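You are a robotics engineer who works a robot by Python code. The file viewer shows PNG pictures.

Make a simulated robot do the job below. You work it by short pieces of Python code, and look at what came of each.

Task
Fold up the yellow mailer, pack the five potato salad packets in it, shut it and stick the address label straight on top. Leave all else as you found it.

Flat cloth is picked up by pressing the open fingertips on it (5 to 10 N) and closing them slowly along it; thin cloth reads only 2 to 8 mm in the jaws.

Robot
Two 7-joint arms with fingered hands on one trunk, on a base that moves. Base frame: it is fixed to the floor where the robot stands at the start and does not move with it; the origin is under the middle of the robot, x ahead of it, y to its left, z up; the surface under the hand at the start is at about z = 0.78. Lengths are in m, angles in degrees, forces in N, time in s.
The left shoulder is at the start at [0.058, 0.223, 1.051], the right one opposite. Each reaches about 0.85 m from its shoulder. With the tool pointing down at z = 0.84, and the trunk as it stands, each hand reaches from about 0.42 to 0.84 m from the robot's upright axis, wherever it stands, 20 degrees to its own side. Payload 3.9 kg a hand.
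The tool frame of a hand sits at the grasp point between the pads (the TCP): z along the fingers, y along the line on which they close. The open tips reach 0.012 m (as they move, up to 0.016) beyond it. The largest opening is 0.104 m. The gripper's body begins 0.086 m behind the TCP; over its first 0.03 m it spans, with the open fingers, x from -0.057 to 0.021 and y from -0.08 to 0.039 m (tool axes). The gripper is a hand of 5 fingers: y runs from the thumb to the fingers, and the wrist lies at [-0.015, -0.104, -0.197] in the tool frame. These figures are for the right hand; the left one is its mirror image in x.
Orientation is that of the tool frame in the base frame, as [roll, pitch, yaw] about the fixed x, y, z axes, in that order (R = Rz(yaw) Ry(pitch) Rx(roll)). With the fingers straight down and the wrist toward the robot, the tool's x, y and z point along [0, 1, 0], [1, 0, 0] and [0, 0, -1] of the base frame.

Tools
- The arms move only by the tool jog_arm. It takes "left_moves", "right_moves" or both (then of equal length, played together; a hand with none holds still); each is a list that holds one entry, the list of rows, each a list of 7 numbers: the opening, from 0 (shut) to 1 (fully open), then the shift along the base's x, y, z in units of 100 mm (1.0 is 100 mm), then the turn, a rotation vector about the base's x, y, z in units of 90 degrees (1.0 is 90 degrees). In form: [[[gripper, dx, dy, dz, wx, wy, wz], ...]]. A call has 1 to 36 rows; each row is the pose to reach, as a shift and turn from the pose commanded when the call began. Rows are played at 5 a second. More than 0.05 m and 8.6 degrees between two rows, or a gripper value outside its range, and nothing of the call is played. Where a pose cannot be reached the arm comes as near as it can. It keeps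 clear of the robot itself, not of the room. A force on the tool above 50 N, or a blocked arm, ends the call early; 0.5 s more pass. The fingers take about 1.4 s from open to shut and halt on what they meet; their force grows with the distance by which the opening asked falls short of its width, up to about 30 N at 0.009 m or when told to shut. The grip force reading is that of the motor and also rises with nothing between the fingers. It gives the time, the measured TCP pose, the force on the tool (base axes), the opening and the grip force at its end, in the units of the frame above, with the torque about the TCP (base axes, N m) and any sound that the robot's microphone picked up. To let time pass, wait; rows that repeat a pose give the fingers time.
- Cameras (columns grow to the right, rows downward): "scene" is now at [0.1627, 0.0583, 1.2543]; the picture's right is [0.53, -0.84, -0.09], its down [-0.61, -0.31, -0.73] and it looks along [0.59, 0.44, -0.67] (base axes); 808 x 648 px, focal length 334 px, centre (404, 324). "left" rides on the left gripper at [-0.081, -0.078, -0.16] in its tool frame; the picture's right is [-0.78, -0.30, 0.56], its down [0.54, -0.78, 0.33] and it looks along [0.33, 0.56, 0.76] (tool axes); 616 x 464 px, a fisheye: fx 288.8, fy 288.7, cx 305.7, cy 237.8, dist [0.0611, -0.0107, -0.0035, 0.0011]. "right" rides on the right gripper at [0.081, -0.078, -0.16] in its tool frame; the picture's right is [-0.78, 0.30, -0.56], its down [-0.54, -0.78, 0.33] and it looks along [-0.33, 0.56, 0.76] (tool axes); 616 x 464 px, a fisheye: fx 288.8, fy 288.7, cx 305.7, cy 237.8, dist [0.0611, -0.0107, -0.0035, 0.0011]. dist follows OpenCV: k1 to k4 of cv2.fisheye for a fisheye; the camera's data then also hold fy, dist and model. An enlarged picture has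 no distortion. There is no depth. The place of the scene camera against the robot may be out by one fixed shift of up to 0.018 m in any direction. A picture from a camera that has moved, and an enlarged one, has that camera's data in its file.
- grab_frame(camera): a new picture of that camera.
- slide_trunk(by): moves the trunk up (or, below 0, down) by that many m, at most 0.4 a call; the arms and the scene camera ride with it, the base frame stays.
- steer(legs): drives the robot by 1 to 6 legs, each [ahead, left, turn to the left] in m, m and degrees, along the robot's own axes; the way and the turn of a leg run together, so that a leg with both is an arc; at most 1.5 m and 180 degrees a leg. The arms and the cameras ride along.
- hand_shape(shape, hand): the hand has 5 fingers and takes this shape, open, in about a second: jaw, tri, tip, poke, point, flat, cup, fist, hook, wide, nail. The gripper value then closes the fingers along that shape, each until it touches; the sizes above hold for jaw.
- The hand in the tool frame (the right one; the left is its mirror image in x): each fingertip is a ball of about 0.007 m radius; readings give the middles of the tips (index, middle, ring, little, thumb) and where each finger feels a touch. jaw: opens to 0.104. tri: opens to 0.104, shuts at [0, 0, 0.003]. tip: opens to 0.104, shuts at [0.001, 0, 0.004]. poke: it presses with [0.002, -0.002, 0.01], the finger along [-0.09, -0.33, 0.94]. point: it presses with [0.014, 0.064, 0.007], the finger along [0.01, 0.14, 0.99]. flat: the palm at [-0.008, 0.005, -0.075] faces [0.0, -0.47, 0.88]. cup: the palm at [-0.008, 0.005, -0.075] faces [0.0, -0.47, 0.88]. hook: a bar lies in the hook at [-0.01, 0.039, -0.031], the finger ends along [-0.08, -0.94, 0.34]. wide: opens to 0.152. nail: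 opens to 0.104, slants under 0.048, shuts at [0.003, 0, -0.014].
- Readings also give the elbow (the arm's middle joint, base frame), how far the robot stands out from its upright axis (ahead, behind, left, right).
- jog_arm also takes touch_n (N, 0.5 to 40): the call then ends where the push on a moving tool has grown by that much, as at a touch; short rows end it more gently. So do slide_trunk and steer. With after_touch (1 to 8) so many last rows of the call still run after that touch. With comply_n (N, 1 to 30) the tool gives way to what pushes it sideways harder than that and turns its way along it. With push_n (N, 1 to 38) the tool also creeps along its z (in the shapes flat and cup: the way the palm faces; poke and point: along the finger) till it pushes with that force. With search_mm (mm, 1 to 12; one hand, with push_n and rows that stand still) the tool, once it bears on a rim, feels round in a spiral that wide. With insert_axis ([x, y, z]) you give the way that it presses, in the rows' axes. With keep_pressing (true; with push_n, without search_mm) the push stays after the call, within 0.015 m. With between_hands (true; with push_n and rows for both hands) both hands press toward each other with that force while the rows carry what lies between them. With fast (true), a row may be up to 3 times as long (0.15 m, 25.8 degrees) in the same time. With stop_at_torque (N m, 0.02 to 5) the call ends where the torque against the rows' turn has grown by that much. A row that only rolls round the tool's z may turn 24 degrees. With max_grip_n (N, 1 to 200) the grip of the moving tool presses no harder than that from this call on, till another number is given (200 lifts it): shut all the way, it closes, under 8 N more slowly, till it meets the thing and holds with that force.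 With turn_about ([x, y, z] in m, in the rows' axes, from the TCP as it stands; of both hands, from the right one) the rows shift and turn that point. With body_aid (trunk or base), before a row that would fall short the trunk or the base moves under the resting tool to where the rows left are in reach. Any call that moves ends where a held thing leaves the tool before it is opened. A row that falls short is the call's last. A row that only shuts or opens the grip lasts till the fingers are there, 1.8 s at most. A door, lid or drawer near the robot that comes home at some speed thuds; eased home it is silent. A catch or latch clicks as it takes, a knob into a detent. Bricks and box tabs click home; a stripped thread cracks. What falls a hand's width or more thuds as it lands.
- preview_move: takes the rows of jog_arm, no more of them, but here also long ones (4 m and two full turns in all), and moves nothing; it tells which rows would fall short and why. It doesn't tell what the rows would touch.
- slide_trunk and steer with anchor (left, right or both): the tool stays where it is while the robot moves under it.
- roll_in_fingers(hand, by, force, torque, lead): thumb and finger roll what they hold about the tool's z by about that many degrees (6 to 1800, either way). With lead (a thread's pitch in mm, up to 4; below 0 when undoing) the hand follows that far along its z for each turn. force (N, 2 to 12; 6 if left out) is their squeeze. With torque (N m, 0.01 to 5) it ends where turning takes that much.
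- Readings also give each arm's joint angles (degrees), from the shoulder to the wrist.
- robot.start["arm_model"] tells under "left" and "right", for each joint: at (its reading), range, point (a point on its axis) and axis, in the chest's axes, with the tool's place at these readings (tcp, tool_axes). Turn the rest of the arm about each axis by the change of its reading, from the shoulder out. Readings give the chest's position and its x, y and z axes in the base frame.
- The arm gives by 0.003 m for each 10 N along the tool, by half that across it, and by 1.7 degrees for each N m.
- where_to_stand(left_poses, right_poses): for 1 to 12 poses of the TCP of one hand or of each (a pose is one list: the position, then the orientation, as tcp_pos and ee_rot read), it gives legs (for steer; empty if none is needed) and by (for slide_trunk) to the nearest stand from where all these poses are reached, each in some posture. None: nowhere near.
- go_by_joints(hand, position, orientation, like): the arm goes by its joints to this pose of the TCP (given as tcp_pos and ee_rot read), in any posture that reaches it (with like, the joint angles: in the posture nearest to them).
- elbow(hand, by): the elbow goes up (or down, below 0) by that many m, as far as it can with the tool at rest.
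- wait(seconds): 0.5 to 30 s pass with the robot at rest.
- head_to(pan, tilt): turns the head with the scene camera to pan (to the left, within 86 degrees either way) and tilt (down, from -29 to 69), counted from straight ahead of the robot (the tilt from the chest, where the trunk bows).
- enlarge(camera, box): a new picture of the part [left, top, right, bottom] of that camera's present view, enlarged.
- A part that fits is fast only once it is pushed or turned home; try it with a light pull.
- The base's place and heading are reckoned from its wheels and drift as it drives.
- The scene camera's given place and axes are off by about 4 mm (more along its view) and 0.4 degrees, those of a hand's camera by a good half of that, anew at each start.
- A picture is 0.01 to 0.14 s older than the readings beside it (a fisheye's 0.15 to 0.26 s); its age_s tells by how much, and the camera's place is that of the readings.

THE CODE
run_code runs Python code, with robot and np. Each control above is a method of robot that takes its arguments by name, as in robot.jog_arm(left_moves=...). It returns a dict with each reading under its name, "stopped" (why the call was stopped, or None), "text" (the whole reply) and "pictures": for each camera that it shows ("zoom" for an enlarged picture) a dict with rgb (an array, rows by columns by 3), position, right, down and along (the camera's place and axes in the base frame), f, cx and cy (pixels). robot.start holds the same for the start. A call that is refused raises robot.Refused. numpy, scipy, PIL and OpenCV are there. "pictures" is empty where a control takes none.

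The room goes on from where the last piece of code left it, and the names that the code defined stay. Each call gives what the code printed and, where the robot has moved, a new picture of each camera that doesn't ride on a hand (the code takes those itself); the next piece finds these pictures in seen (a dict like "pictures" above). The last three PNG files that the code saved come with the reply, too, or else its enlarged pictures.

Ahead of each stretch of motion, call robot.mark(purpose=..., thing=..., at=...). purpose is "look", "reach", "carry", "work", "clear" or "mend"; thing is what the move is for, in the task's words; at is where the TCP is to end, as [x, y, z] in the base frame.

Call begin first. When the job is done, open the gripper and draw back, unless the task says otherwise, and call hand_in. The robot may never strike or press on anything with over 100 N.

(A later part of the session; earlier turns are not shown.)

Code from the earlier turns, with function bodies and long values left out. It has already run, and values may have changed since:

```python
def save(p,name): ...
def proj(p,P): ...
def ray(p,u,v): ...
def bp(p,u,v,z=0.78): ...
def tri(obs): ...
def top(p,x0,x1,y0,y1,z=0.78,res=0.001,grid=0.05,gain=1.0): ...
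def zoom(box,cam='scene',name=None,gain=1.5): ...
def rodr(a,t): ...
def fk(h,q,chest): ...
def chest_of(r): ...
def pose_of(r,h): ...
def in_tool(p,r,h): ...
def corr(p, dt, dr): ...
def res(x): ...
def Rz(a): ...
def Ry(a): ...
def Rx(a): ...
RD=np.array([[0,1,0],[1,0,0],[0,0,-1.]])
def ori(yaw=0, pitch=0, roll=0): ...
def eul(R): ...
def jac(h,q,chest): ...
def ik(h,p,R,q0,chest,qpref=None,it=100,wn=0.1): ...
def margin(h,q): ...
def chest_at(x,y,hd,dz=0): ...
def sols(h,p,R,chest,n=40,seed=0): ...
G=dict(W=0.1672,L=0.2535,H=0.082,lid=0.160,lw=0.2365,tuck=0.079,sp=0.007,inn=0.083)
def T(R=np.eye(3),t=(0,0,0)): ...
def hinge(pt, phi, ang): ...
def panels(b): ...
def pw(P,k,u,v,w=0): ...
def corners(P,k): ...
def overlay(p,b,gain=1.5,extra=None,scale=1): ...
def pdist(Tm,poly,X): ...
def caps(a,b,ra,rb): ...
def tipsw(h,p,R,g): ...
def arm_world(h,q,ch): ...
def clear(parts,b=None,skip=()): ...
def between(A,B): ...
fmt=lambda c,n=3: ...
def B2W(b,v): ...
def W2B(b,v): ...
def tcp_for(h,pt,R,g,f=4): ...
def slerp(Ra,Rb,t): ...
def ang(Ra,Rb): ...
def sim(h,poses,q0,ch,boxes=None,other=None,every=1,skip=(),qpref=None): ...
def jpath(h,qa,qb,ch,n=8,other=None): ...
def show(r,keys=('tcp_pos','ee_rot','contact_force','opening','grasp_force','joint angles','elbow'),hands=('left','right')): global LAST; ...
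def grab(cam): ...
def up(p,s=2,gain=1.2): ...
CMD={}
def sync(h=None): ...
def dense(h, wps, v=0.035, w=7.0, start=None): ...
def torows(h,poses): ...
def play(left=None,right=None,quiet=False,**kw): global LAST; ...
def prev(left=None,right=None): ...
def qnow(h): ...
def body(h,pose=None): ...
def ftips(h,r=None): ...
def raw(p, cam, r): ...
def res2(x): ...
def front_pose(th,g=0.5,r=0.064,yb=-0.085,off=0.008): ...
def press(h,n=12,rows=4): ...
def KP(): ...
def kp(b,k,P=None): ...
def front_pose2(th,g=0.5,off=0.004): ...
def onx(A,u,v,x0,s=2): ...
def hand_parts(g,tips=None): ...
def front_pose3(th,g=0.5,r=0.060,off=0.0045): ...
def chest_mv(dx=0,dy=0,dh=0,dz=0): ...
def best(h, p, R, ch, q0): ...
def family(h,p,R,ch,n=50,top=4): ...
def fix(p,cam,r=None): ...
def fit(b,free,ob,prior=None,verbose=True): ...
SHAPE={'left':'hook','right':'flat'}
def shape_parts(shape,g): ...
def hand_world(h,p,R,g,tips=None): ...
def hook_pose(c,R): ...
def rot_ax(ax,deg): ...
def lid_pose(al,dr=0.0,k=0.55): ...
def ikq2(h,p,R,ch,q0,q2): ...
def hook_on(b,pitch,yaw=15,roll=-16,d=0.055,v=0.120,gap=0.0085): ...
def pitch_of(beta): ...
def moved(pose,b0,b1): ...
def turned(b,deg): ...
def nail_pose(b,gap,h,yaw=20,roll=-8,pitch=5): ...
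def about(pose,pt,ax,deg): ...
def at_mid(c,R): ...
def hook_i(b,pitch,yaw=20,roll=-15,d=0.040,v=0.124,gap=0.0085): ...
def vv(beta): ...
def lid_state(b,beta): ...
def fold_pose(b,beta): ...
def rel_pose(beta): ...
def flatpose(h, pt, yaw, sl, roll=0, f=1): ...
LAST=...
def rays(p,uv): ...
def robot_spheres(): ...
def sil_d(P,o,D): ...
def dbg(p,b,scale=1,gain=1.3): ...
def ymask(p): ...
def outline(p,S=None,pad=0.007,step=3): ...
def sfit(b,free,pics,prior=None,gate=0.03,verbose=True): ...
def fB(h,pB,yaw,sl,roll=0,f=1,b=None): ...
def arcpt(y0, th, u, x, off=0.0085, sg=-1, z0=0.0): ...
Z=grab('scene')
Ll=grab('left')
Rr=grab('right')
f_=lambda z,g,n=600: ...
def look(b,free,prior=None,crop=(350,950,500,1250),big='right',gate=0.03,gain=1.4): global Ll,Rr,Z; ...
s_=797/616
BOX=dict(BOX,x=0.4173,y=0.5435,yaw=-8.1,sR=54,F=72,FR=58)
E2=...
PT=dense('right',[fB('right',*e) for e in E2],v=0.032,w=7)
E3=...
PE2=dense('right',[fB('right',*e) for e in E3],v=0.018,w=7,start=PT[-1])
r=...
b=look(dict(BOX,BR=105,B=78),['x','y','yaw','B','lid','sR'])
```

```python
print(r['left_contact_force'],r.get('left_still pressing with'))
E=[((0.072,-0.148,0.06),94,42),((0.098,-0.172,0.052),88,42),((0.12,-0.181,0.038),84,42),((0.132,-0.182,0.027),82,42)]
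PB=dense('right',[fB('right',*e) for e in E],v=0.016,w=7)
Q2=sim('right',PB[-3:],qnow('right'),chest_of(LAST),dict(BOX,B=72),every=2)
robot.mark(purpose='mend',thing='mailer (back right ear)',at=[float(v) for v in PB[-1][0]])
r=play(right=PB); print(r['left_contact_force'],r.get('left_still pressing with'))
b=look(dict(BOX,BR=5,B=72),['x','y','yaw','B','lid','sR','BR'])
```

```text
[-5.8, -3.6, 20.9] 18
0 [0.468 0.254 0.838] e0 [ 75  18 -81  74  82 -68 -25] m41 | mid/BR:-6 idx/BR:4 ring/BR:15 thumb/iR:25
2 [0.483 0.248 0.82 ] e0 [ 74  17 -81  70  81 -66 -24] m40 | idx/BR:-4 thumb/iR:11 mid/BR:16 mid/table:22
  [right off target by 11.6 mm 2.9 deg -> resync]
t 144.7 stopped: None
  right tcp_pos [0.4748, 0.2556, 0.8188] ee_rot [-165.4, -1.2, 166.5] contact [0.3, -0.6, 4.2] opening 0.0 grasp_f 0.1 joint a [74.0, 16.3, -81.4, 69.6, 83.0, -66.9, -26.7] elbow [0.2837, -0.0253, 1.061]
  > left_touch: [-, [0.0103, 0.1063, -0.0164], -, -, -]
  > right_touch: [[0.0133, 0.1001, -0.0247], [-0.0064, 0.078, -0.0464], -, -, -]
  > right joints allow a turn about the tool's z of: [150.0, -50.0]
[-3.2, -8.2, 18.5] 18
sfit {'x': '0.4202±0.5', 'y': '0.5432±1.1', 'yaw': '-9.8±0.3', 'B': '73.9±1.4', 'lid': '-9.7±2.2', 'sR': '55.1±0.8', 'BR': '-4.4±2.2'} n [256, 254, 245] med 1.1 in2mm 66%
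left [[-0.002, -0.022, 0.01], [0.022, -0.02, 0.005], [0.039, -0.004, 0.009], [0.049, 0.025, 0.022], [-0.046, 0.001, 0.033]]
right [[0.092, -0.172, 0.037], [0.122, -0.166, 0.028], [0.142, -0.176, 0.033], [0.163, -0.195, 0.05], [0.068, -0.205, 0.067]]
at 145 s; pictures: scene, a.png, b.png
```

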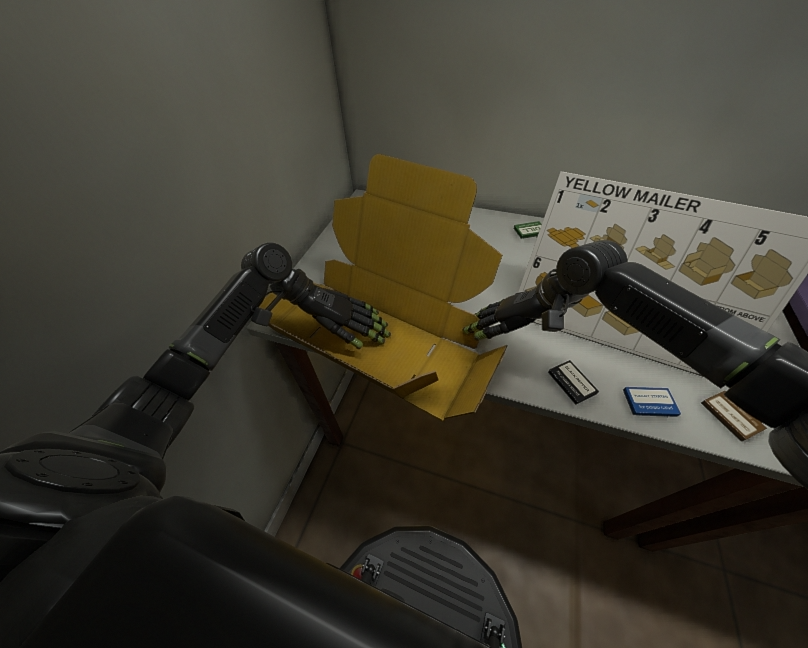

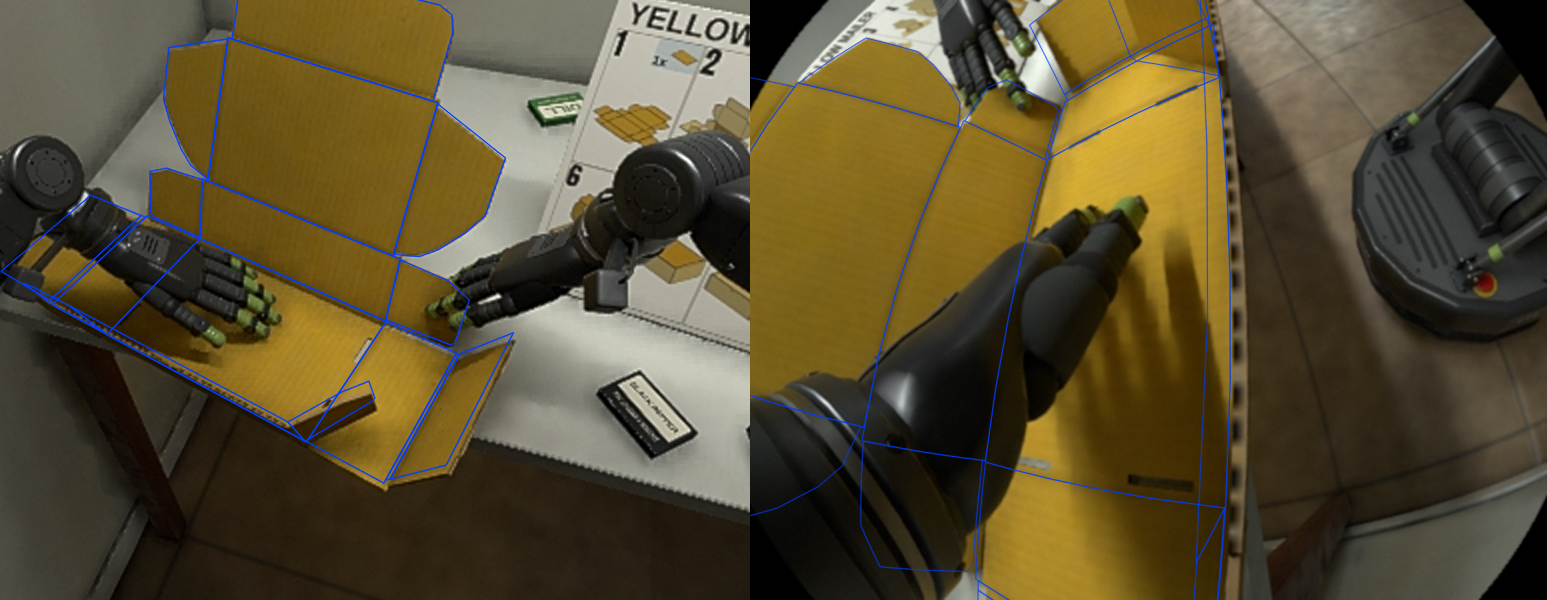

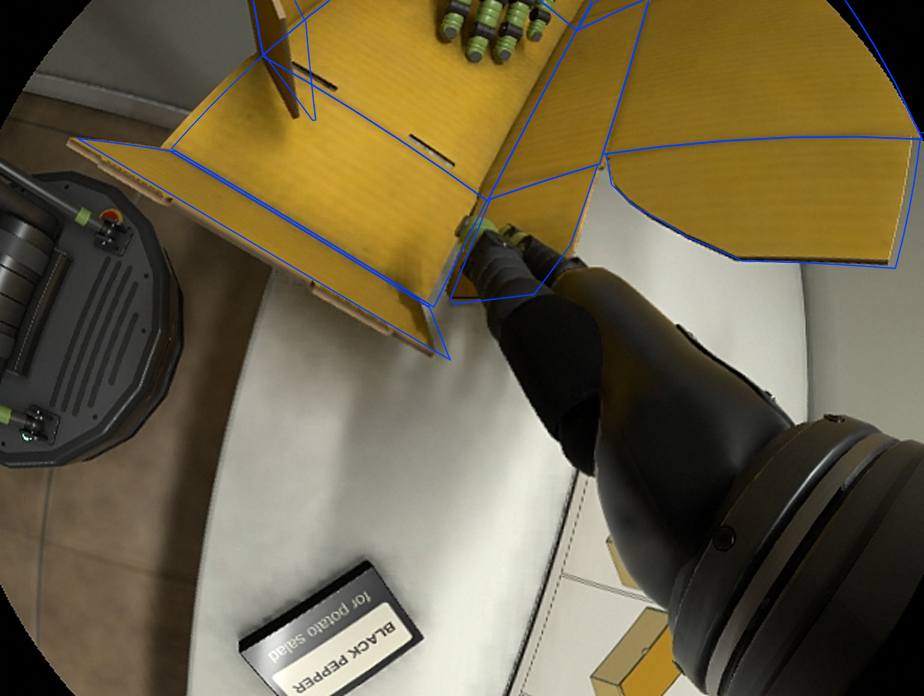

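```python
from scipy.optimize import minimize_scalar
def earsim(F0,e0,emax,kw=0.004,My=0.08,mu=0.5,u=0.0745,v=0.003):
    ke=My/(emax-e0); F,e=F0,e0; out=[]
    def pos(F,e):
        F,e=np.radians(F),np.radians(e); return np.array([-v*np.cos(F)+u*np.sin(e)*np.sin(F),u*np.cos(e),v*np.sin(F)+u*np.sin(e)*np.cos(F)])
    X=pos(F,e); a=np.degrees(np.arctan2(X[2],X[1])); N=0; loc=np.array([X[0],np.hypot(X[1],X[2])])
    for a in np.arange(np.ceil(a),91,0.5):
        def e_of(F):
            from scipy.optimize import brentq
            return brentq(lambda e:pos(F,e)[2]*np.cos(np.radians(a))-pos(F,e)[1]*np.sin(np.radians(a)),1,130)
        def En(F,N):
            e=e_of(F); X=pos(F,e); l=np.array([X[0],np.hypot(X[1],X[2])])
            return np.radians(0.5*kw*(F-F0)**2+0.5*ke*(e-e0)**2)+mu*N*np.linalg.norm(l-loc)
        for it in range(4):
            Fn=minimize_scalar(lambda F:En(F,N),bounds=(F-4,F+4),method='bounded').x; en=e_of(Fn); X=pos(Fn,en); l=np.array([X[0],np.hypot(X[1],X[2])]); d=(l-loc)/(np.linalg.norm(l-loc)+1e-12)
            ar=np.radians(a); n=np.array([0,-np.sin(ar),np.cos(ar)]); t=d[0]*np.array([1,0,0])+d[1]*np.array([0,np.cos(ar),np.sin(ar)])
            Je=(pos(Fn,en+0.01)-X)/np.radians(0.01); N=max(0,ke*(en-e0)/max(1e-4,(n-mu*t)@Je))
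        F,e,loc=Fn,en,l
        if a%10==0: out.append('a%d F%.0f e%.0f N%.1f'%(a,F,e,N))
    return ' | '.join(out)
for F0,e0,em in ((66,49,109),(66,60,130),(69,49,109),(69,56,122)): print(F0,e0,earsim(F0,e0,em,kw=0.0035))
```

```text
66 49 a30 F64 e50 N0.1 | a40 F60 e57 N0.3 | a50 F57 e64 N0.5 | a60 F56 e71 N0.6 | a70 F56 e78 N0.6 | a80 F57 e84 N0.7 | a90 F58 e90 N0.7
66 60 a40 F65 e61 N0.0 | a50 F62 e67 N0.2 | a60 F61 e73 N0.3 | a70 F60 e79 N0.4 | a80 F60 e85 N0.4 | a90 F61 e90 N0.5
69 49 a30 F65 e51 N0.2 | a40 F61 e58 N0.4 | a50 F59 e65 N0.5 | a60 F58 e72 N0.6 | a70 F59 e79 N0.7 | a80 F60 e85 N0.7 | a90 F61 e90 N0.7
69 56 a40 F65 e61 N0.2 | a50 F62 e67 N0.3 | a60 F61 e73 N0.4 | a70 F61 e79 N0.5 | a80 F62 e85 N0.5 | a90 F63 e90 N0.6
at 145 s; pictures: none, as the robot has not moved
```

```python
BOX=dict(BOX,x=0.4202,y=0.5435,yaw=-9.6,F=66,FR=49,B=70,lid=-2,BR=0,sR=53)
def earpt(e,u=0.064,x0=0.089,sx=-1,sy=-1,z0=0.026,dz=0.022,off=0.0095):
    t=np.radians(e); return (x0+sx*(u*np.sin(t)-off*np.cos(t)), sy*(0.126+u*np.cos(t)+off*np.sin(t)), z0+dz*np.sin(t)**2)
p_,R_,_=CMD['right']; out_=Rz(BOX['yaw'])@np.array([-0.004,-0.04,0.03])
W_=[(p_+out_,R_,1.0,3),fB('right',(0.112,-0.218,0.052),84,42,f=0)+(1,),fB('right',(0.116,-0.196,0.031),84,42,f=0)+(2,),fB('right',(0.112,-0.187,0.026),84,42,f=0)+(1,)]
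PB=dense('right',W_,v=0.02)
Q2=sim('right',PB,qnow('right'),chest_of(LAST),BOX,every=1)
PE=dense('right',[fB('right',earpt(e),np.interp(e,[0,50],[84,90]),42,f=0) for e in (0,15,30,45)],v=0.018,start=PB[-1])
Q3=sim('right',PE,Q2[-1],chest_of(LAST),BOX,every=2,skip=('BR',))
```

```text
0 [0.471 0.243 0.829] e0 [ 75  19 -81  72  84 -68 -26] m42 | idx/BR:-6 mid/BR:3 thumb/iR:15 ring/BR:23
1 [0.468 0.23  0.839] e0 [ 75  21 -81  75  84 -69 -26] m44 | idx/BR:-1 mid/BR:4 thumb/iR:15 idx/iR:22
2 [0.464 0.217 0.849] e0 [ 76  23 -80  78  85 -70 -26] m45 | mid/BR:6 idx/BR:10 thumb/iR:17 idx/iR:19
3 [0.479 0.214 0.838] e0 [ 75  23 -80  75  83 -68 -26] m46 | thumb/iR:7 idx/BR:9 mid/BR:25 idx/iR:27
4 [0.483 0.225 0.827] e0 [ 74  21 -81  72  83 -67 -27] m44 | thumb/iR:5 idx/BR:6 mid/BR:24 idx/iR:28
5 [0.487 0.235 0.817] e0 [ 74  18 -81  69  82 -66 -27] m41 | thumb/iR:3 idx/BR:6 mid/table:19 mid/BR:24
6 [0.484 0.245 0.812] e0 [ 73  17 -81  69  82 -65 -26] m40 | idx/BR:-0 thumb/iR:5 mid/table:14 mid/BR:18
0 [0.47  0.244 0.812] e0 [ 73  19 -82  73  81 -65 -23] m42 | thumb/iR:3 mid/table:14 idx/iR:16 idx/table:21
2 [0.444 0.252 0.817] e0 [ 73  20 -83  80  80 -66 -22] m43 | thumb/iR:8 mid/oR:16 idx/iR:16 mid/iR:18
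3 [0.434 0.263 0.823] e0 [ 73  20 -83  81  80 -66 -21] m43 | thumb/iR:17 mid/oR:21 mid/table:25 idx/iR:26
at 145 s; pictures: none, as the robot has not moved
```

```python
W_=[(p_+out_*1.08,R_,1.0,3),fB('right',(0.117,-0.218,0.053),84,42,f=0)+(2,),fB('right',(0.119,-0.196,0.031),84,42,f=0)+(2,),fB('right',(0.114,-0.187,0.026),84,42,f=0)+(1,)]
PB=dense('right',W_,v=0.02)
PE=dense('right',[fB('right',earpt(e),np.interp(e,[0,50],[84,90]),42,f=0) for e in (0,15,30,45)],v=0.018,start=PB[-1])
robot.mark(purpose='work',thing='mailer (fold the back right ear in)',at=[float(v) for v in PE[-1][0]])
r=play(right=PB+PE); print(r['left_contact_force'],r.get('left_still pressing with'))
b=look(dict(BOX,BR=40,B=80),['x','y','yaw','B','lid','sR'])
```

```text
t 148.3 stopped: None
  right tcp_pos [0.4344, 0.2619, 0.8201] ee_rot [-165.0, 0.2, 169.4] contact [1.2, -1.5, 0.8] opening 0.096 grasp_f 0.1 joint a [73.4, 19.9, -82.9, 82.2, 79.0, -66.9, -19.8] elbow [0.2761, -0.0431, 1.0552]
  > left_touch: [-, [0.0111, 0.107, -0.0156], -, -, -]
  > right_touch: [[0.017, 0.1024, -0.0242], -, -, -, -]
  > right joints allow a turn about the tool's z of: [180.0, -80.0]
[-5.4, -6.4, 18.0] 18
sfit {'x': '0.4199±1.8', 'y': '0.5453±1.3', 'yaw': '-9.7±0.3', 'B': '87.8±1.7', 'lid': '-11.0±2.2', 'sR': '53.8±1.0'} n [245, 210, 230] med 1.8 in2mm 54%
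left [[-0.002, -0.024, 0.009], [0.023, -0.022, 0.005], [0.04, -0.006, 0.008], [0.05, 0.024, 0.021], [-0.045, -0.001, 0.032]]
right [[0.051, -0.178, 0.035], [0.074, -0.17, 0.028], [0.097, -0.177, 0.035], [0.118, -0.195, 0.053], [0.023, -0.209, 0.067]]
at 148 s; pictures: scene, a.png, b.png
```

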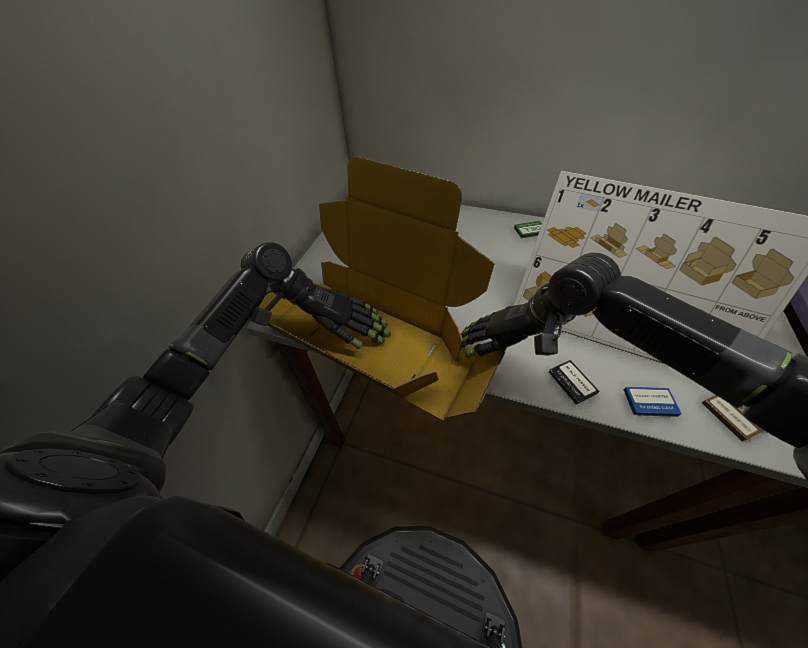

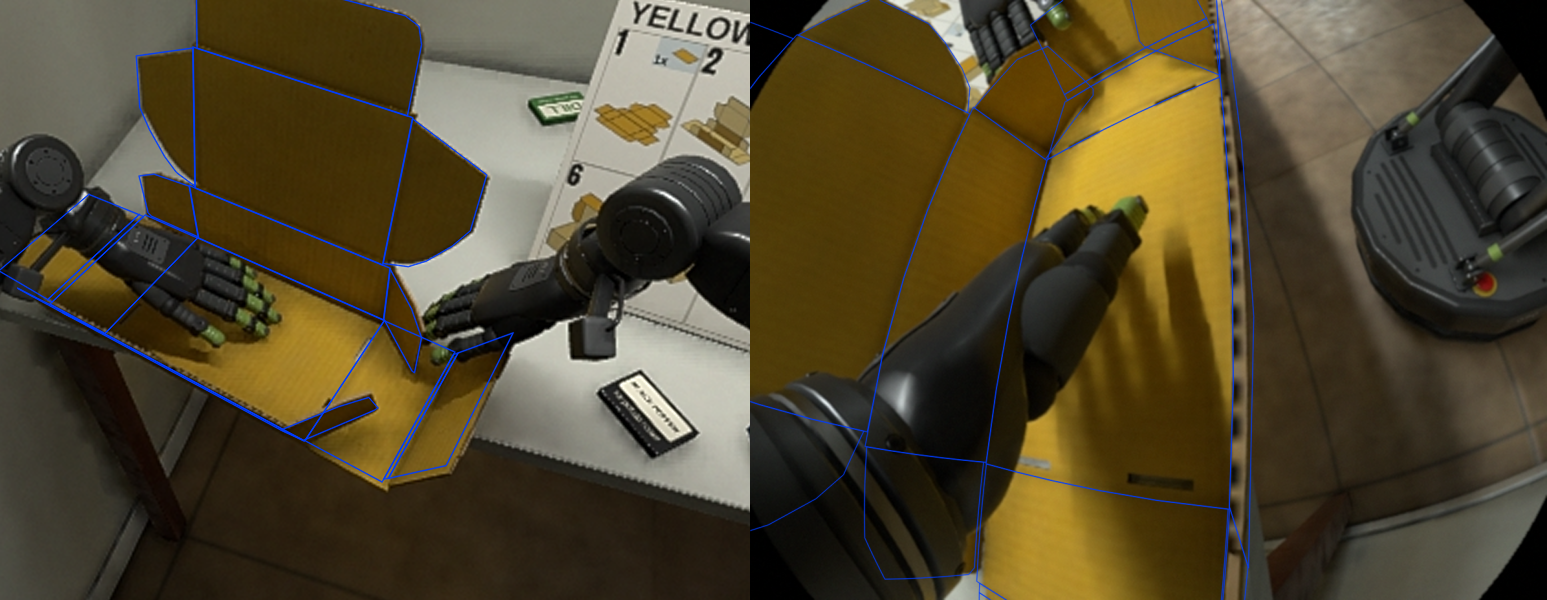

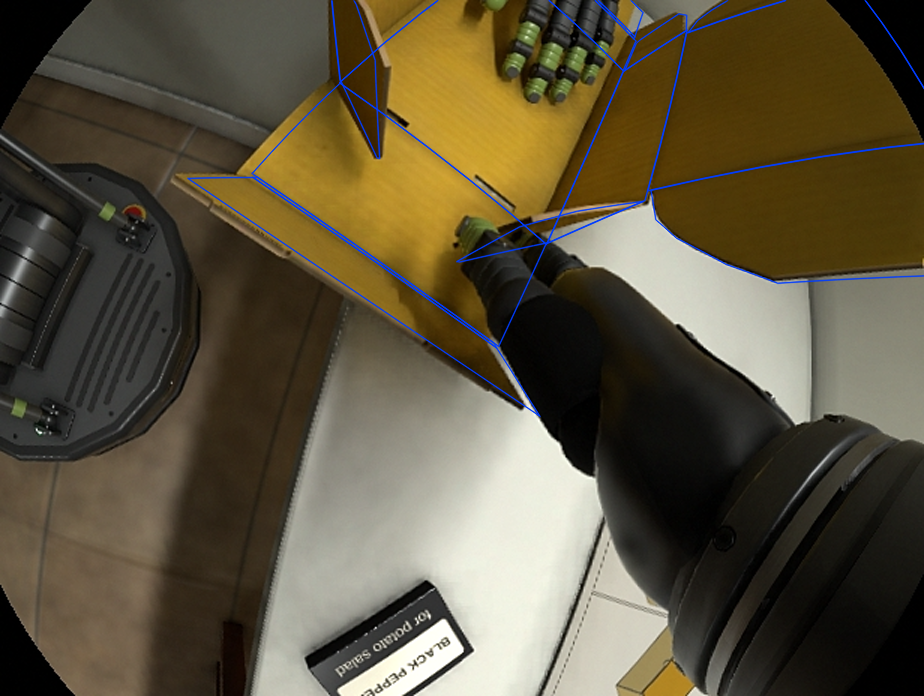

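```python
W_=[fB('right',earpt(e,x0=0.087,dz=0.016),np.interp(e,[45,80],[90,95]),42,f=0) for e in (60,75)]+[fB('right',(0.04,-0.136,0.042),99,42),fB('right',(0.031,-0.116,0.043),103,42)]
PE=dense('right',W_,v=0.016)
Q3=sim('right',PE,qnow('right'),chest_of(LAST),BOX,every=2,skip=('BR',))
robot.mark(purpose='work',thing='mailer (fold the back right ear in)',at=[float(v) for v in PE[-1][0]])
r=play(right=PE); print(r['left_contact_force'],r.get('left_still pressing with'))
b=look(dict(BOX,BR=112,B=75),['x','y','yaw','B','lid','sR'])
```

```text
0 [0.427 0.276 0.824] e0 [ 73  18 -83  82  80 -67 -22] m41 | mid/oR:22 thumb/iR:24 mid/table:26 idx/oR:29
2 [0.424 0.292 0.827] e0 [ 74  16 -83  80  80 -67 -23] m39 | mid/oR:25 ring/B:25 mid/table:29 mid/base:29
4 [0.426 0.309 0.835] e0 [ 75  12 -82  76  84 -69 -31] m35 | lit/B:22 lit/wR:25 thumb/FR:30 ring/B:33
5 [0.427 0.319 0.836] e0 [ 75  10 -82  74  84 -70 -33] m33 | lit/B:19 lit/wR:25 thumb/FR:28 lit/lid:29
t 150.7 stopped: None
  right tcp_pos [0.4291, 0.3195, 0.8343] ee_rot [-165.4, 0.3, -176.7] contact [-0.2, -1.0, 0.1] opening 0.0 grasp_f 0.0 joint a [75.4, 10.3, -83.1, 74.4, 84.1, -69.5, -32.6] elbow [0.2902, 0.0094, 1.0645]
  > left_touch: [-, [0.0113, 0.1074, -0.0159], -, -, -]
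  > right_touch: [-, -, [-0.0367, 0.1068, -0.0238], -, -]
  > right joints allow a turn about the tool's z of: [160.0, -60.0]
[-4.6, -7.8, 17.7] 18
sfit {'x': '0.4201±1.2', 'y': '0.5425±1.7', 'yaw': '-9.3±0.3', 'B': '75.0±1.5', 'lid': '-11.3±2.1', 'sR': '54.8±1.4'} n [227, 226, 329] med 1.7 in2mm 56%
left [[-0.002, -0.021, 0.009], [0.023, -0.021, 0.003], [0.039, -0.003, 0.008], [0.049, 0.026, 0.021], [-0.046, 0.002, 0.032]]
right [[0.011, -0.125, 0.05], [0.032, -0.112, 0.043], [0.055, -0.112, 0.051], [0.081, -0.126, 0.069], [-0.008, -0.162, 0.082]]
at 151 s; pictures: scene, a.png, b.png
```

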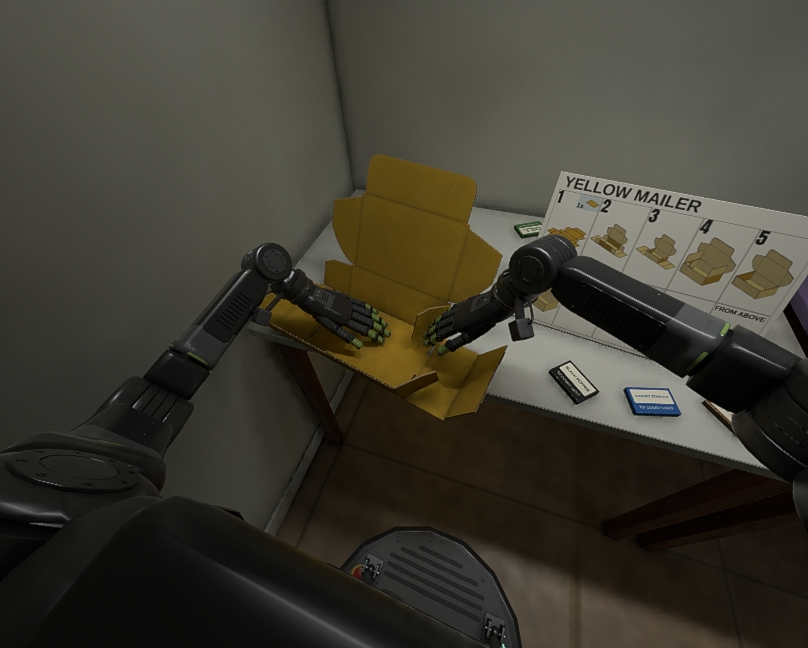

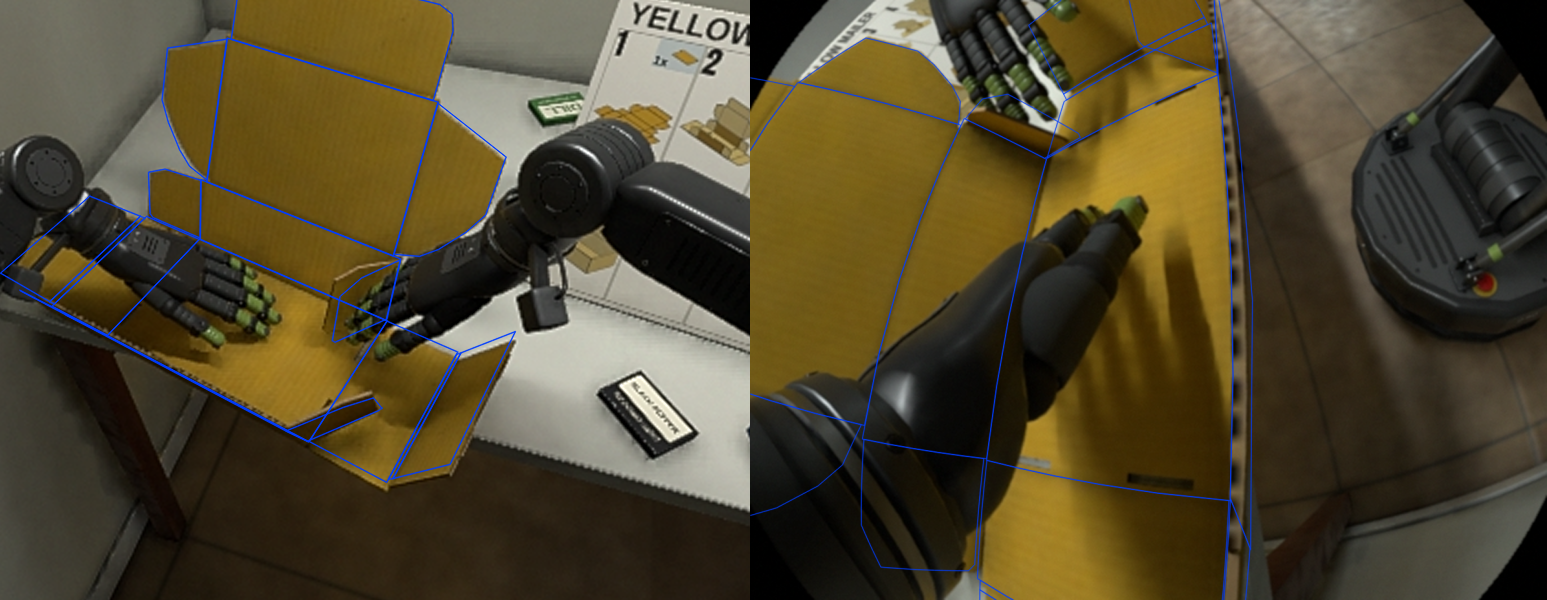

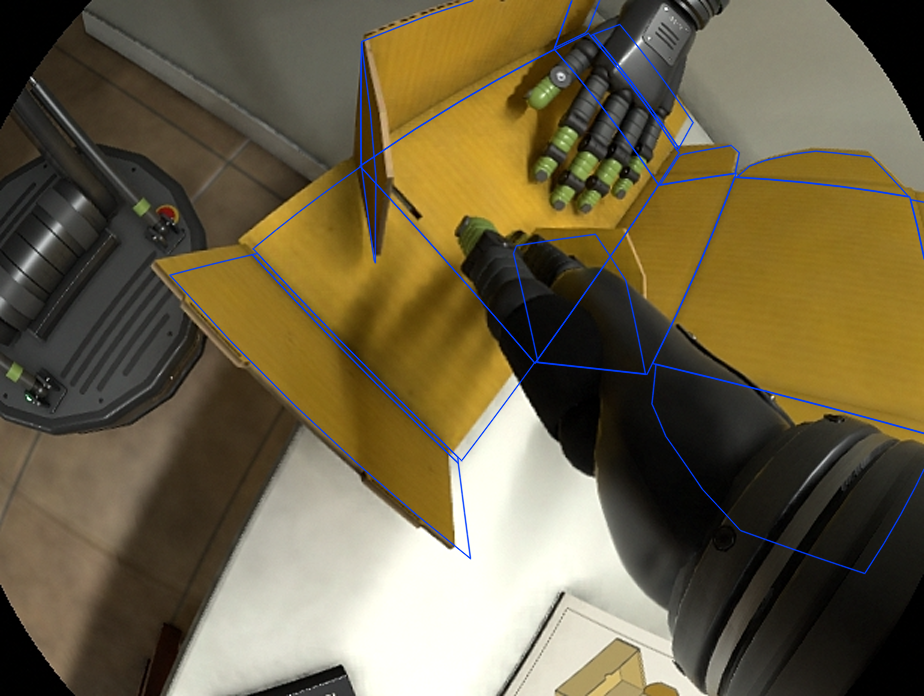

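```python
save(np.hstack([up(Rr,2,1.3)[150:800,150:850],up(Ll,3,1.3)[0:650,550:1250]]),'a.png')
for nm,p,s,pts in (('R',Rr,1.5,[(240,241),(453,452),(352,160),(396,188),(421,216)]),('Z',Z,2,[(888,838),(810,790)])):
    for u,v in pts:
        X=bp(p,(u+.5)/s-.5,(v+.5)/s-.5,0.7835); print(nm,(u,v),np.round(X,4),np.round(W2B(b,X),4))
```

```text
R (240, 241) [0.2972 0.3491 0.7835] [-0.09   -0.2108  0.0005]
R (453, 452) [0.4606 0.3249 0.7835] [ 0.0751 -0.2082  0.0005]
R (352, 160) [0.312  0.4307 0.7835] [-0.0887 -0.1278  0.0005]
R (396, 188) [0.3432 0.4354 0.7835] [-0.0586 -0.1182  0.0005]
R (421, 216) [0.3658 0.4315 0.7835] [-0.0356 -0.1183  0.0005]
Z (888, 838) [0.2995 0.3471 0.7835] [-0.0874 -0.2123  0.0005]
Z (810, 790) [0.3192 0.4303 0.7835] [-0.0814 -0.127   0.0005]
at 151 s; pictures: a.png
```

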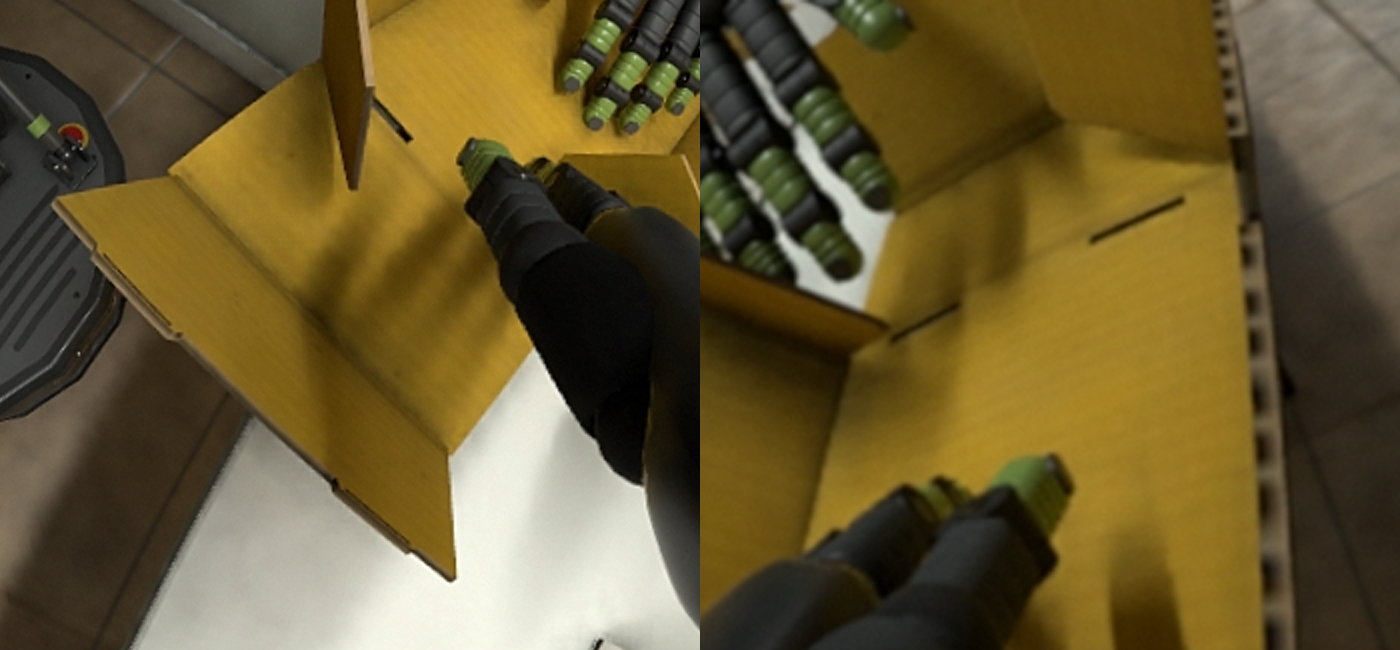

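```python
BOX=dict(BOX,x=0.4145,y=0.5435,yaw=-9.4,F=66,FR=49,B=69,lid=-2,BR=56,sR=53,iR=1)
G['H']=0.081
def side2d(parts,b,sg=-1,a0=0,f0=54,Ho=0.083,Li=0.089):
    # returns wall angle a and roof fold f forced by the hand's spheres (all on the outer side)
    S=np.vstack([v for k,v in parts.items() if k not in('upper','fore')]); names=sum([[k]*len(v) for k,v in parts.items() if k not in('upper','fore')],[])
    X=np.array([W2B(b,s[:3]) for s in S]); o=sg*X[:,1]-G['L']/2; z=X[:,2]; ex=np.maximum(0,np.abs(X[:,0])-0.08); r=np.sqrt(np.maximum(0,S[:,3]**2-ex**2)); ok=r>0; r=r+0.003
    def need(do,dz,L,sel):
        d=np.hypot(do,dz); an=np.degrees(np.arctan2(dz,do)); an=np.where(an<-60,an+360,an)
        tang=np.sqrt(np.maximum(0,d*d-r*r))<=L
        e=np.where(tang,np.degrees(np.arcsin(np.clip(r/d,0,1))),np.degrees(np.arccos(np.clip((d*d+L*L-r*r)/(2*d*L),-1,1))))
        v=np.where(sel&(d<L+r),an+e,-999); i=int(np.argmax(v)); return v[i],names[i]
    isth=np.array([n=='thumb' for n in names])
    a,na=need(o,z,Ho,ok&isth); a=max(a,a0); t=np.radians(a)
    ph,nf=need(o-Ho*np.cos(t),z-Ho*np.sin(t),Li,ok)
    return a,max(f0,ph-a),(nf if ph-a>f0 else '-')
def tB(h,pB,yaw,pitch,g,roll=0,f=4,b=None):
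    b=b or BOX; R=Rz(b['yaw']+yaw)@Ry(-pitch)@Rz(roll)@RD
    return (tcp_for(h,B2W(b,pB),R,g,f),R,g)
def simside(h,poses,q0,b,a0=0,every=1,other=None,sg=-1):
    q=np.array(q0); ch=chest_of(LAST); sd='R' if sg<0 else 'L'; Q=[]
    for i,ps in enumerate(poses):
        q,e=ik(h,ps[0],ps[1],q,ch,it=40); Q.append(q)
        if i%every and i<len(poses)-1: continue
        parts={**hand_world(h,*ps),**arm_world(h,q,ch)}; a,f,nf=side2d(parts,b,sg,a0)
        s='' if other is None else ' | other %.0f'%(between(parts,other)[0]*1000)
        print(i,'a%.0f f%.0f(%s) beta%.0f'%(a,f,nf,180-a-f),'e%.0f'%(e*1000),np.round(np.degrees(q)).astype(int),'m%.0f'%margin(h,q),'|',fmt(clear(parts,b,skip=('o'+sd,'s'+sd,'i'+sd,'F'+sd,'B'+sd)),3)+s)
    return Q
SHAPE['right']='flat'
X1=dense('right',[fB('right',(0.02,-0.17,0.075),92,38),fB('right',(-0.02,-0.25,0.105),80,26),fB('right',(-0.06,-0.27,0.11),68,8)],v=0.035)
Q1=sim('right',X1,qnow('right'),chest_of(LAST),BOX,every=3)
SHAPE['right']='jaw'
for yaw0,p0_ in ((60,78),(45,78),(75,75)):
    print('--- yaw',yaw0,'pitch',p0_)
    W_=[tB('right',(-0.075,-0.30,-0.02),yaw0,p0_,1),tB('right',(-0.05,-0.197,-0.017),yaw0,p0_,1)]
    X2=dense('right',W_,v=0.035,start=X1[-1])
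    Q2=sim('right',X2,Q1[-1],chest_of(LAST),BOX,every=5)
    W_=[tB('right',arcpt(-0.1265,a,0.068,np.interp(a,[0,30,90],[-0.05,-0.045,-0.02]),off=0.0105),np.interp(a,[0,30,90],[yaw0,yaw0+5,90]),np.interp(a,[0,30,90],[p0_,p0_-5,52]),1) for a in (10,25,40,55,70,82,90)]
    X3=dense('right',W_,v=0.02,start=X2[-1]); Q3=simside('right',X3,Q2[-1],BOX,every=2,other=body('left'))
SHAPE['right']='flat'
```

```text
0 [0.412 0.303 0.844] e0 [ 75  16 -83  83  83 -68 -26] m39 | ring/BR:-5 lit/BR:-3 mid/BR:3 idx/BR:20
3 [0.358 0.249 0.863] e0 [ 72  33 -81 108  76 -62  -7] m36 | ring/BR:32 lit/iR:37 mid/BR:38 idx/FR:40
6 [0.296 0.209 0.862] e0 [ 61  52 -78 130  59 -48  10] m14 | mid/iR:27 idx/iR:30 ring/iR:32 lit/iR:49
9 [0.254 0.214 0.843] e0 [ 38  59 -73 138  24 -36  30] m6 | mid/iR:30 idx/iR:33 ring/iR:40 lit/iR:62
--- yaw 60 pitch 78
0 [0.259 0.22  0.841] e0 [ 31  59 -70 137  15 -28  33] m7 | idx/iR:26 mid/iR:30 ring/iR:38 lit/iR:59
5 [0.284 0.25  0.829] e0 [ -8  37 -37 117 -16  15  36] m27 | idx/iR:21 mid/iR:25 ring/iR:35 lit/iR:58
10 [0.319 0.317 0.824] e0 [ -5  14 -34  94 -17  39  26] m37 | idx/iR:8 mid/iR:10 ring/iR:15 lit/iR:21
12 [0.34  0.365 0.825] e0 [ -1   8 -37  88 -18  37  24] m31 | ring/iR:-9 palm/iR:-8 mid/iR:-7 lit/iR:-6
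0 a18 f346(thumb) beta-184 e0 [  1  10 -39  93 -19  31  28] m33 | thumb/table:31 thumb/base:61 thumb/F:70 | other 168
2 a43 f301(thumb) beta-163 e0 [ 13  18 -48  99 -19  17  40] m41 | thumb/table:40 thumb/base:61 thumb/F:72 | other 159
4 a55 f275(thumb) beta-151 e0 [ 26  22 -58 100 -17  12  50] m44 | thumb/table:48 thumb/base:60 thumb/F:73 | other 150
6 a70 f275(thumb) beta-165 e0 [ 40  23 -69  97 -15  10  58] m46 | thumb/table:56 thumb/base:60 thumb/F:74 | other 139
8 a90 f54(-) beta36 e0 [ 57  20 -83  90 -11  12  67] m43 | thumb/base:60 thumb/table:63 thumb/F:78 | other 121
--- yaw 45 pitch 78
0 [0.259 0.22  0.841] e0 [ 29  58 -69 137  11 -30  35] m7 | idx/iR:26 mid/iR:31 ring/iR:40 lit/iR:61
5 [0.285 0.249 0.829] e0 [-19  26 -28 119 -35  11  43] m25 | idx/iR:22 mid/iR:29 ring/iR:42 lit/iR:66
10 [0.321 0.315 0.824] e0 [-18  -4 -20  96 -34  41  25] m19 | idx/iR:9 mid/iR:9 ring/iR:16 lit/iR:24
12 [0.342 0.363 0.825] e0 [-14 -10 -22  89 -35  39  22] m13 | ring/iR:-10 thumb/sR:-7 thumb/oR:-6 thumb/iR:-6
0 a20 f350(thumb) beta-191 e0 [-13  -8 -25  95 -37  33  26] m15 | thumb/table:31 thumb/base:61 thumb/F:70 | other 168
2 a37 f315(thumb) beta-173 e0 [ -6   1 -33 101 -40  19  38] m24 | thumb/table:36 thumb/base:60 thumb/F:71 | other 162
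4 a50 f297(thumb) beta-167 e0 [  8  12 -44 103 -38   9  51] m35 | thumb/table:44 thumb/base:60 thumb/F:72 | other 155
6 a62 f272(thumb) beta-155 e0 [ 26  20 -58 102 -32   4  63] m42 | thumb/table:52 thumb/base:60 thumb/F:73 | other 145
8 a76 f249(thumb) beta-145 e0 [ 42  22 -70  98 -27   6  71] m45 | thumb/table:58 thumb/base:60 thumb/F:74 | other 134
10 a90 f54(-) beta36 e0 [ 55  20 -80  90 -23  13  78] m43 | thumb/base:60 thumb/table:63 thumb/F:78 | other 121
--- yaw 75 pitch 75
0 [0.26  0.221 0.84 ] e0 [ 33  60 -71 135  18 -25  31] m9 | idx/iR:25 mid/iR:28 ring/iR:36 lit/iR:57
5 [0.286 0.258 0.827] e0 [  9  45 -53 109   2  25  29] m35 | idx/iR:17 mid/iR:18 ring/iR:25 lit/iR:46
10 [0.328 0.345 0.824] e0 [ 15  24 -55  88   0  39  26] m47 | idx/iR:-3 mid/iR:-0 ring/iR:2 lit/iR:5
11 [0.339 0.37  0.824] e0 [ 17  20 -56  85  -1  38  26] m43 | palm/iR:-14 ring/iR:-9 lit/iR:-8 thumb/oR:-5
0 a19 f364(thumb) beta-202 e0 [ 20  22 -58  89  -1  33  29] m45 | thumb/table:31 palm/table:58 wrist/table:58 | other 166
2 a43 f302(thumb) beta-165 e0 [ 31  25 -65  95  -1  23  38] m48 | thumb/table:40 thumb/base:61 wrist/table:63 | other 159
4 a56 f275(thumb) beta-151 e0 [ 39  26 -70  96  -1  18  44] m48 | thumb/table:48 thumb/base:60 thumb/F:73 | other 150
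6 a70 f275(thumb) beta-165 e0 [ 48  24 -77  94  -1  14  50] m47 | thumb/table:56 thumb/base:60 thumb/F:74 | other 139
8 a90 f54(-) beta36 e0 [ 59  20 -86  90   1  12  57] m43 | thumb/base:60 thumb/table:63 thumb/F:78 | other 121
at 151 s; pictures: none, as the robot has not moved
```

```python
def side2d(parts,b,sg=-1,a0=0,f0=54,Ho=0.083,Li=0.089):
    S=np.vstack([v for k,v in parts.items() if k not in('upper','fore')]); names=sum([[k]*len(v) for k,v in parts.items() if k not in('upper','fore')],[])
    X=np.array([W2B(b,s[:3]) for s in S]); o=sg*X[:,1]-G['L']/2; z=X[:,2]; ex=np.maximum(0,np.abs(X[:,0])-0.08); r=np.sqrt(np.maximum(0,S[:,3]**2-ex**2)); ok=r>0; r=r+0.003
    def need(do,dz,L,sel,lo):
        d=np.hypot(do,dz); an=(np.degrees(np.arctan2(dz,do))-lo)%360+lo
        tang=np.sqrt(np.maximum(0,d*d-r*r))<=L
        e=np.where(tang,np.degrees(np.arcsin(np.clip(r/d,0,1))),np.degrees(np.arccos(np.clip((d*d+L*L-r*r)/(2*d*L),-1,1))))
        v=np.where(sel&(d<L+r),an+e,-999); i=int(np.argmax(v)); return v[i],names[i]
    isth=np.array([n=='thumb' for n in names])
    a,na=need(o,z,Ho,ok&isth,-90); a=max(a,a0); t=np.radians(a)
    ph,nf=need(o-Ho*np.cos(t),z-Ho*np.sin(t),Li,ok&~isth,a-175)
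    return a,max(f0,ph-a),(nf if ph-a>f0 else '-')
SHAPE['right']='jaw'
yaw0,p0_=68,80
W_=[tB('right',(-0.078,-0.30,-0.024),yaw0,p0_,1),tB('right',(-0.05,-0.205,-0.024),yaw0,p0_,1)]
X2=dense('right',W_,v=0.035,start=X1[-1]); Q2=sim('right',X2,Q1[-1],chest_of(LAST),BOX,every=3)
def raisepose(a,u=0.072,off=0.0105):
    return tB('right',arcpt(-0.1265,a,u,np.interp(a,[0,30,90],[-0.05,-0.042,-0.012]),off=off),np.interp(a,[0,30,90],[yaw0,yaw0+7,90]),np.interp(a,[0,35,90],[p0_,p0_-6,52]),1)
X3=dense('right',[raisepose(a) for a in (-5,5,15,28,42,56,70,82,90)],v=0.02,start=X2[-1]); Q3=simside('right',X3,Q2[-1],BOX,other=body('left'))
def pinchpose(beta,zt,ur=0.064,h='right',sg=-1,x=-0.012,b=None,aoff=0.0,yaw=90):
    t=np.radians(beta); k=np.clip(-beta/90,0,1)
    fi=np.array([0.0075*k+ur*np.cos(t)-(0.0105-0.003*k)*np.sin(t),0.083+ur*np.sin(t)+0.0105*np.cos(t)]); th=np.array([-0.0105+aoff,zt])
    d=fi-th; sep=np.linalg.norm(d); g=(sep-0.015)/0.104
    return tB(h,(x,sg*(0.1265-th[0]),zt),-sg*yaw,np.degrees(np.arctan2(d[1],d[0])),float(np.clip(g,0,1)),b=b)
pp=[(35,0.07,0.082),(20,0.068,0.074),(5,0.064,0.068),(-10,0.058,0.065),(-25,0.05,0.064),(-45,0.04,0.062),(-65,0.03,0.06),(-80,0.026,0.058),(-90,0.025,0.058)]
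X4=dense('right',[pinchpose(*p) for p in pp],v=0.02,start=X3[-1]); print('pinch',[round(p[2],2) for p in X4]); Q4=simside('right',X4,Q3[-1],BOX,other=body('left'))
SHAPE['right']='flat'
```

```text
0 [0.259 0.22  0.84 ] e0 [ 32  60 -71 136  16 -26  32] m8 | idx/iR:26 mid/iR:30 ring/iR:38 lit/iR:58
3 [0.272 0.238 0.832] e0 [  7  52 -52 124  -4   1  37] m20 | idx/iR:21 mid/iR:25 ring/iR:34 lit/iR:57
6 [0.284 0.256 0.824] e0 [ -3  37 -41 107  -7  30  30] m37 | idx/iR:20 mid/iR:24 ring/iR:33 lit/iR:55
9 [0.307 0.297 0.818] e0 [  1  23 -42  90  -7  47  26] m46 | idx/iR:9 mid/iR:11 ring/iR:14 lit/iR:25
11 [0.336 0.357 0.818] e0 [  7  14 -45  83  -9  44  25] m37 | mid/iR:-11 ring/iR:-10 lit/iR:-7 idx/iR:-6
0 a5 f107(idx) beta69 e0 [  7  14 -45  84  -9  42  25] m37 | thumb/table:33 palm/table:60 thumb/base:65 | other 171
1 a13 f97(idx) beta70 e0 [  8  16 -46  87  -9  39  27] m39 | thumb/table:32 palm/table:64 thumb/base:65 | other 172
2 a20 f88(idx) beta72 e0 [ 11  18 -48  90  -9  36  30] m41 | thumb/table:31 thumb/base:65 palm/table:65 | other 171
3 a31 f75(idx) beta74 e0 [ 16  20 -51  93 -10  31  35] m43 | thumb/table:35 thumb/base:64 wrist/table:69 | other 167
4 a37 f70(mid) beta73 e0 [ 19  21 -53  94 -10  28  38] m44 | thumb/table:37 thumb/base:64 wrist/table:65 | other 164
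5 a43 f63(mid) beta74 e0 [ 23  22 -55  95 -10  26  41] m45 | thumb/table:42 wrist/table:63 thumb/base:64 | other 161
6 a49 f59(mid) beta72 e0 [ 27  23 -59  95 -10  22  45] m46 | thumb/table:46 thumb/base:64 wrist/table:65 | other 156
7 a56 f54(-) beta70 e0 [ 32  24 -63  96 -10  19  49] m47 | thumb/table:51 thumb/base:64 wrist/table:70 | other 152
8 a63 f54(-) beta63 e0 [ 38  24 -67  95 -10  17  52] m47 | thumb/table:55 thumb/base:64 wrist/table:77 | other 146
9 a70 f54(-) beta56 e0 [ 43  24 -71  94 -10  15  56] m47 | thumb/table:59 thumb/base:64 thumb/F:81 | other 141
10 a82 f54(-) beta44 e0 [ 53  22 -79  92  -9  13  62] m45 | thumb/base:64 thumb/table:65 thumb/F:84 | other 130
11 a90 f54(-) beta36 e0 [ 59  20 -84  89  -8  13  66] m43 | thumb/base:64 thumb/table:67 thumb/F:87 | other 122
pinch [0.9, 0.81, 0.77, 0.74, 0.7, 0.67, 0.65, 0.63, 0.59, 0.48, 0.33, 0.19, 0.1]
0 a90 f54(-) beta36 e0 [ 63  20 -89  90  -8  10  69] m43 | thumb/base:63 thumb/table:66 thumb/F:86 | other 121
1 a90 f56(mid) beta34 e0 [ 68  20 -94  90  -7   7  72] m43 | thumb/base:62 thumb/table:65 thumb/F:86 | other 114
2 a90 f64(mid) beta27 e0 [  75   18 -101   91   -5    4   76] m41 | thumb/base:61 thumb/table:64 thumb/F:85 | other 104
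3 a90 f71(mid) beta19 e0 [  82   15 -108   90   -2    2   80] m38 | thumb/base:60 thumb/table:63 thumb/F:85 | other 95
4 a90 f79(mid) beta12 e0 [  87   12 -113   90    0    1   83] m34 | thumb/base:58 thumb/table:61 thumb/F:84 | other 87
5 a90 f86(mid) beta4 e0 [  92    9 -119   89    3    1   87] m28 | thumb/base:56 thumb/table:59 lit/lid:83 | other 80
6 a90 f94(mid) beta-3 e0 [  96    6 -123   88    6    1   89] m24 | thumb/base:53 thumb/table:56 lit/lid:80 | other 74
7 a90 f101(mid) beta-11 e0 [ 100    2 -127   87    8    2   92] m20 | thumb/base:50 thumb/table:53 mid/base:72 | other 68
8 a90 f115(mid) beta-25 e0 [ 104   -4 -133   84   11    4   96] m14 | thumb/base:43 thumb/table:45 mid/base:56 | other 58
9 a90 f134(mid) beta-44 e0 [ 107  -10 -139   81   14    7  100] m8 | thumb/base:33 thumb/table:35 mid/base:37 | other 52
10 a90 f152(mid) beta-62 e0 [ 107  -12 -142   81   15    7  101] m5 | thumb/base:23 mid/base:24 idx/base:24 | other 59
11 a89 f166(mid) beta-76 e0 [ 107  -11 -142   81   15    7  101] m5 | mid/base:18 idx/base:19 thumb/base:20 | other 66
12 a89 f175(mid) beta-85 e0 [ 109  -14 -145   81   16    9  103] m2 | mid/base:16 idx/base:16 thumb/base:19 | other 71
at 151 s; pictures: none, as the robot has not moved
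```

```python
SHAPE['right']='jaw'
full=X1+X2+X3+X4; prev(right=full)
ch=chest_of(LAST)
for yaw0,p0_ in ((85,80),(92,78),(100,78)):
    ps=tB('right',(-0.058,-0.205,-0.024),yaw0,p0_,1)
    print(yaw0,p0_,[(np.round(np.degrees(q)).astype(int).tolist(),int(margin('right',q))) for q in family('right',ps[0],ps[1],ch,n=40,top=2)],fmt(clear(hand_world('right',*ps),BOX,skip=('oR','sR','iR')),3))
for nm,ps in (('a90',X3[-1]),('end',X4[-1])):
    ss=sols('right',ps[0],ps[1],ch,n=40); ss.sort(key=lambda q:q[2])
    print(nm); [print('  ',np.round(np.degrees(q)).astype(int).tolist(),int(margin('right',q)),np.round(fk('right',q,ch)[2][3],2)) for q in ss[::4]]
SHAPE['right']='flat'
```

```text
every row is in reach
85 80 [([8, 6, -29, 76, 138, -62, -123], 26), ([6, 3, -23, 76, 131, -65, -120], 25)] idx/FR:7 mid/FR:9 ring/FR:24
92 78 [([11, 4, -26, 73, 130, -68, -115], 27), ([13, 8, -32, 73, 137, -65, -118], 26)] idx/FR:5 mid/FR:5 ring/FR:20
100 78 [([17, 5, -28, 66, 131, -75, -113], 27), ([18, 7, -33, 66, 136, -73, -115], 27)] wrist/table:-8 mid/FR:3 idx/FR:7
a90
   [79, 17, -112, 89, 68, 25, 7] 35 [ 0.29 -0.03  1.08]
   [76, 19, -107, 89, 61, 21, 11] 39 [ 0.28 -0.04  1.06]
   [50, 18, -71, 89, -49, 18, 99] 41 [ 0.22 -0.04  0.95]
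   [36, 10, -50, 89, 99, -33, -64] 33 [0.17 0.   0.89]
   [20, -13, -19, 89, 72, -64, -68] 9 [0.09 0.13 0.86]
   [17, -22, -9, 89, 63, -73, -72] 0 [0.07 0.18 0.87]
   [17, -22, -9, 89, -117, 73, 108] 0 [0.07 0.18 0.87]
end
   [110, -15, -146, 81, 25, 9, 95] 0 [0.28 0.14 1.24]
   [107, -11, -141, 81, 163, -9, -49] 0 [0.29 0.12 1.22]
   [55, 3, -67, 81, 58, -65, -16] 25 [0.24 0.05 0.97]
   [30, -22, -25, 81, 21, -89, -45] 1 [0.13 0.18 0.9 ]
   [30, -22, -25, 81, 21, -90, -46] 0 [0.13 0.18 0.9 ]
at 151 s; pictures: scene
```

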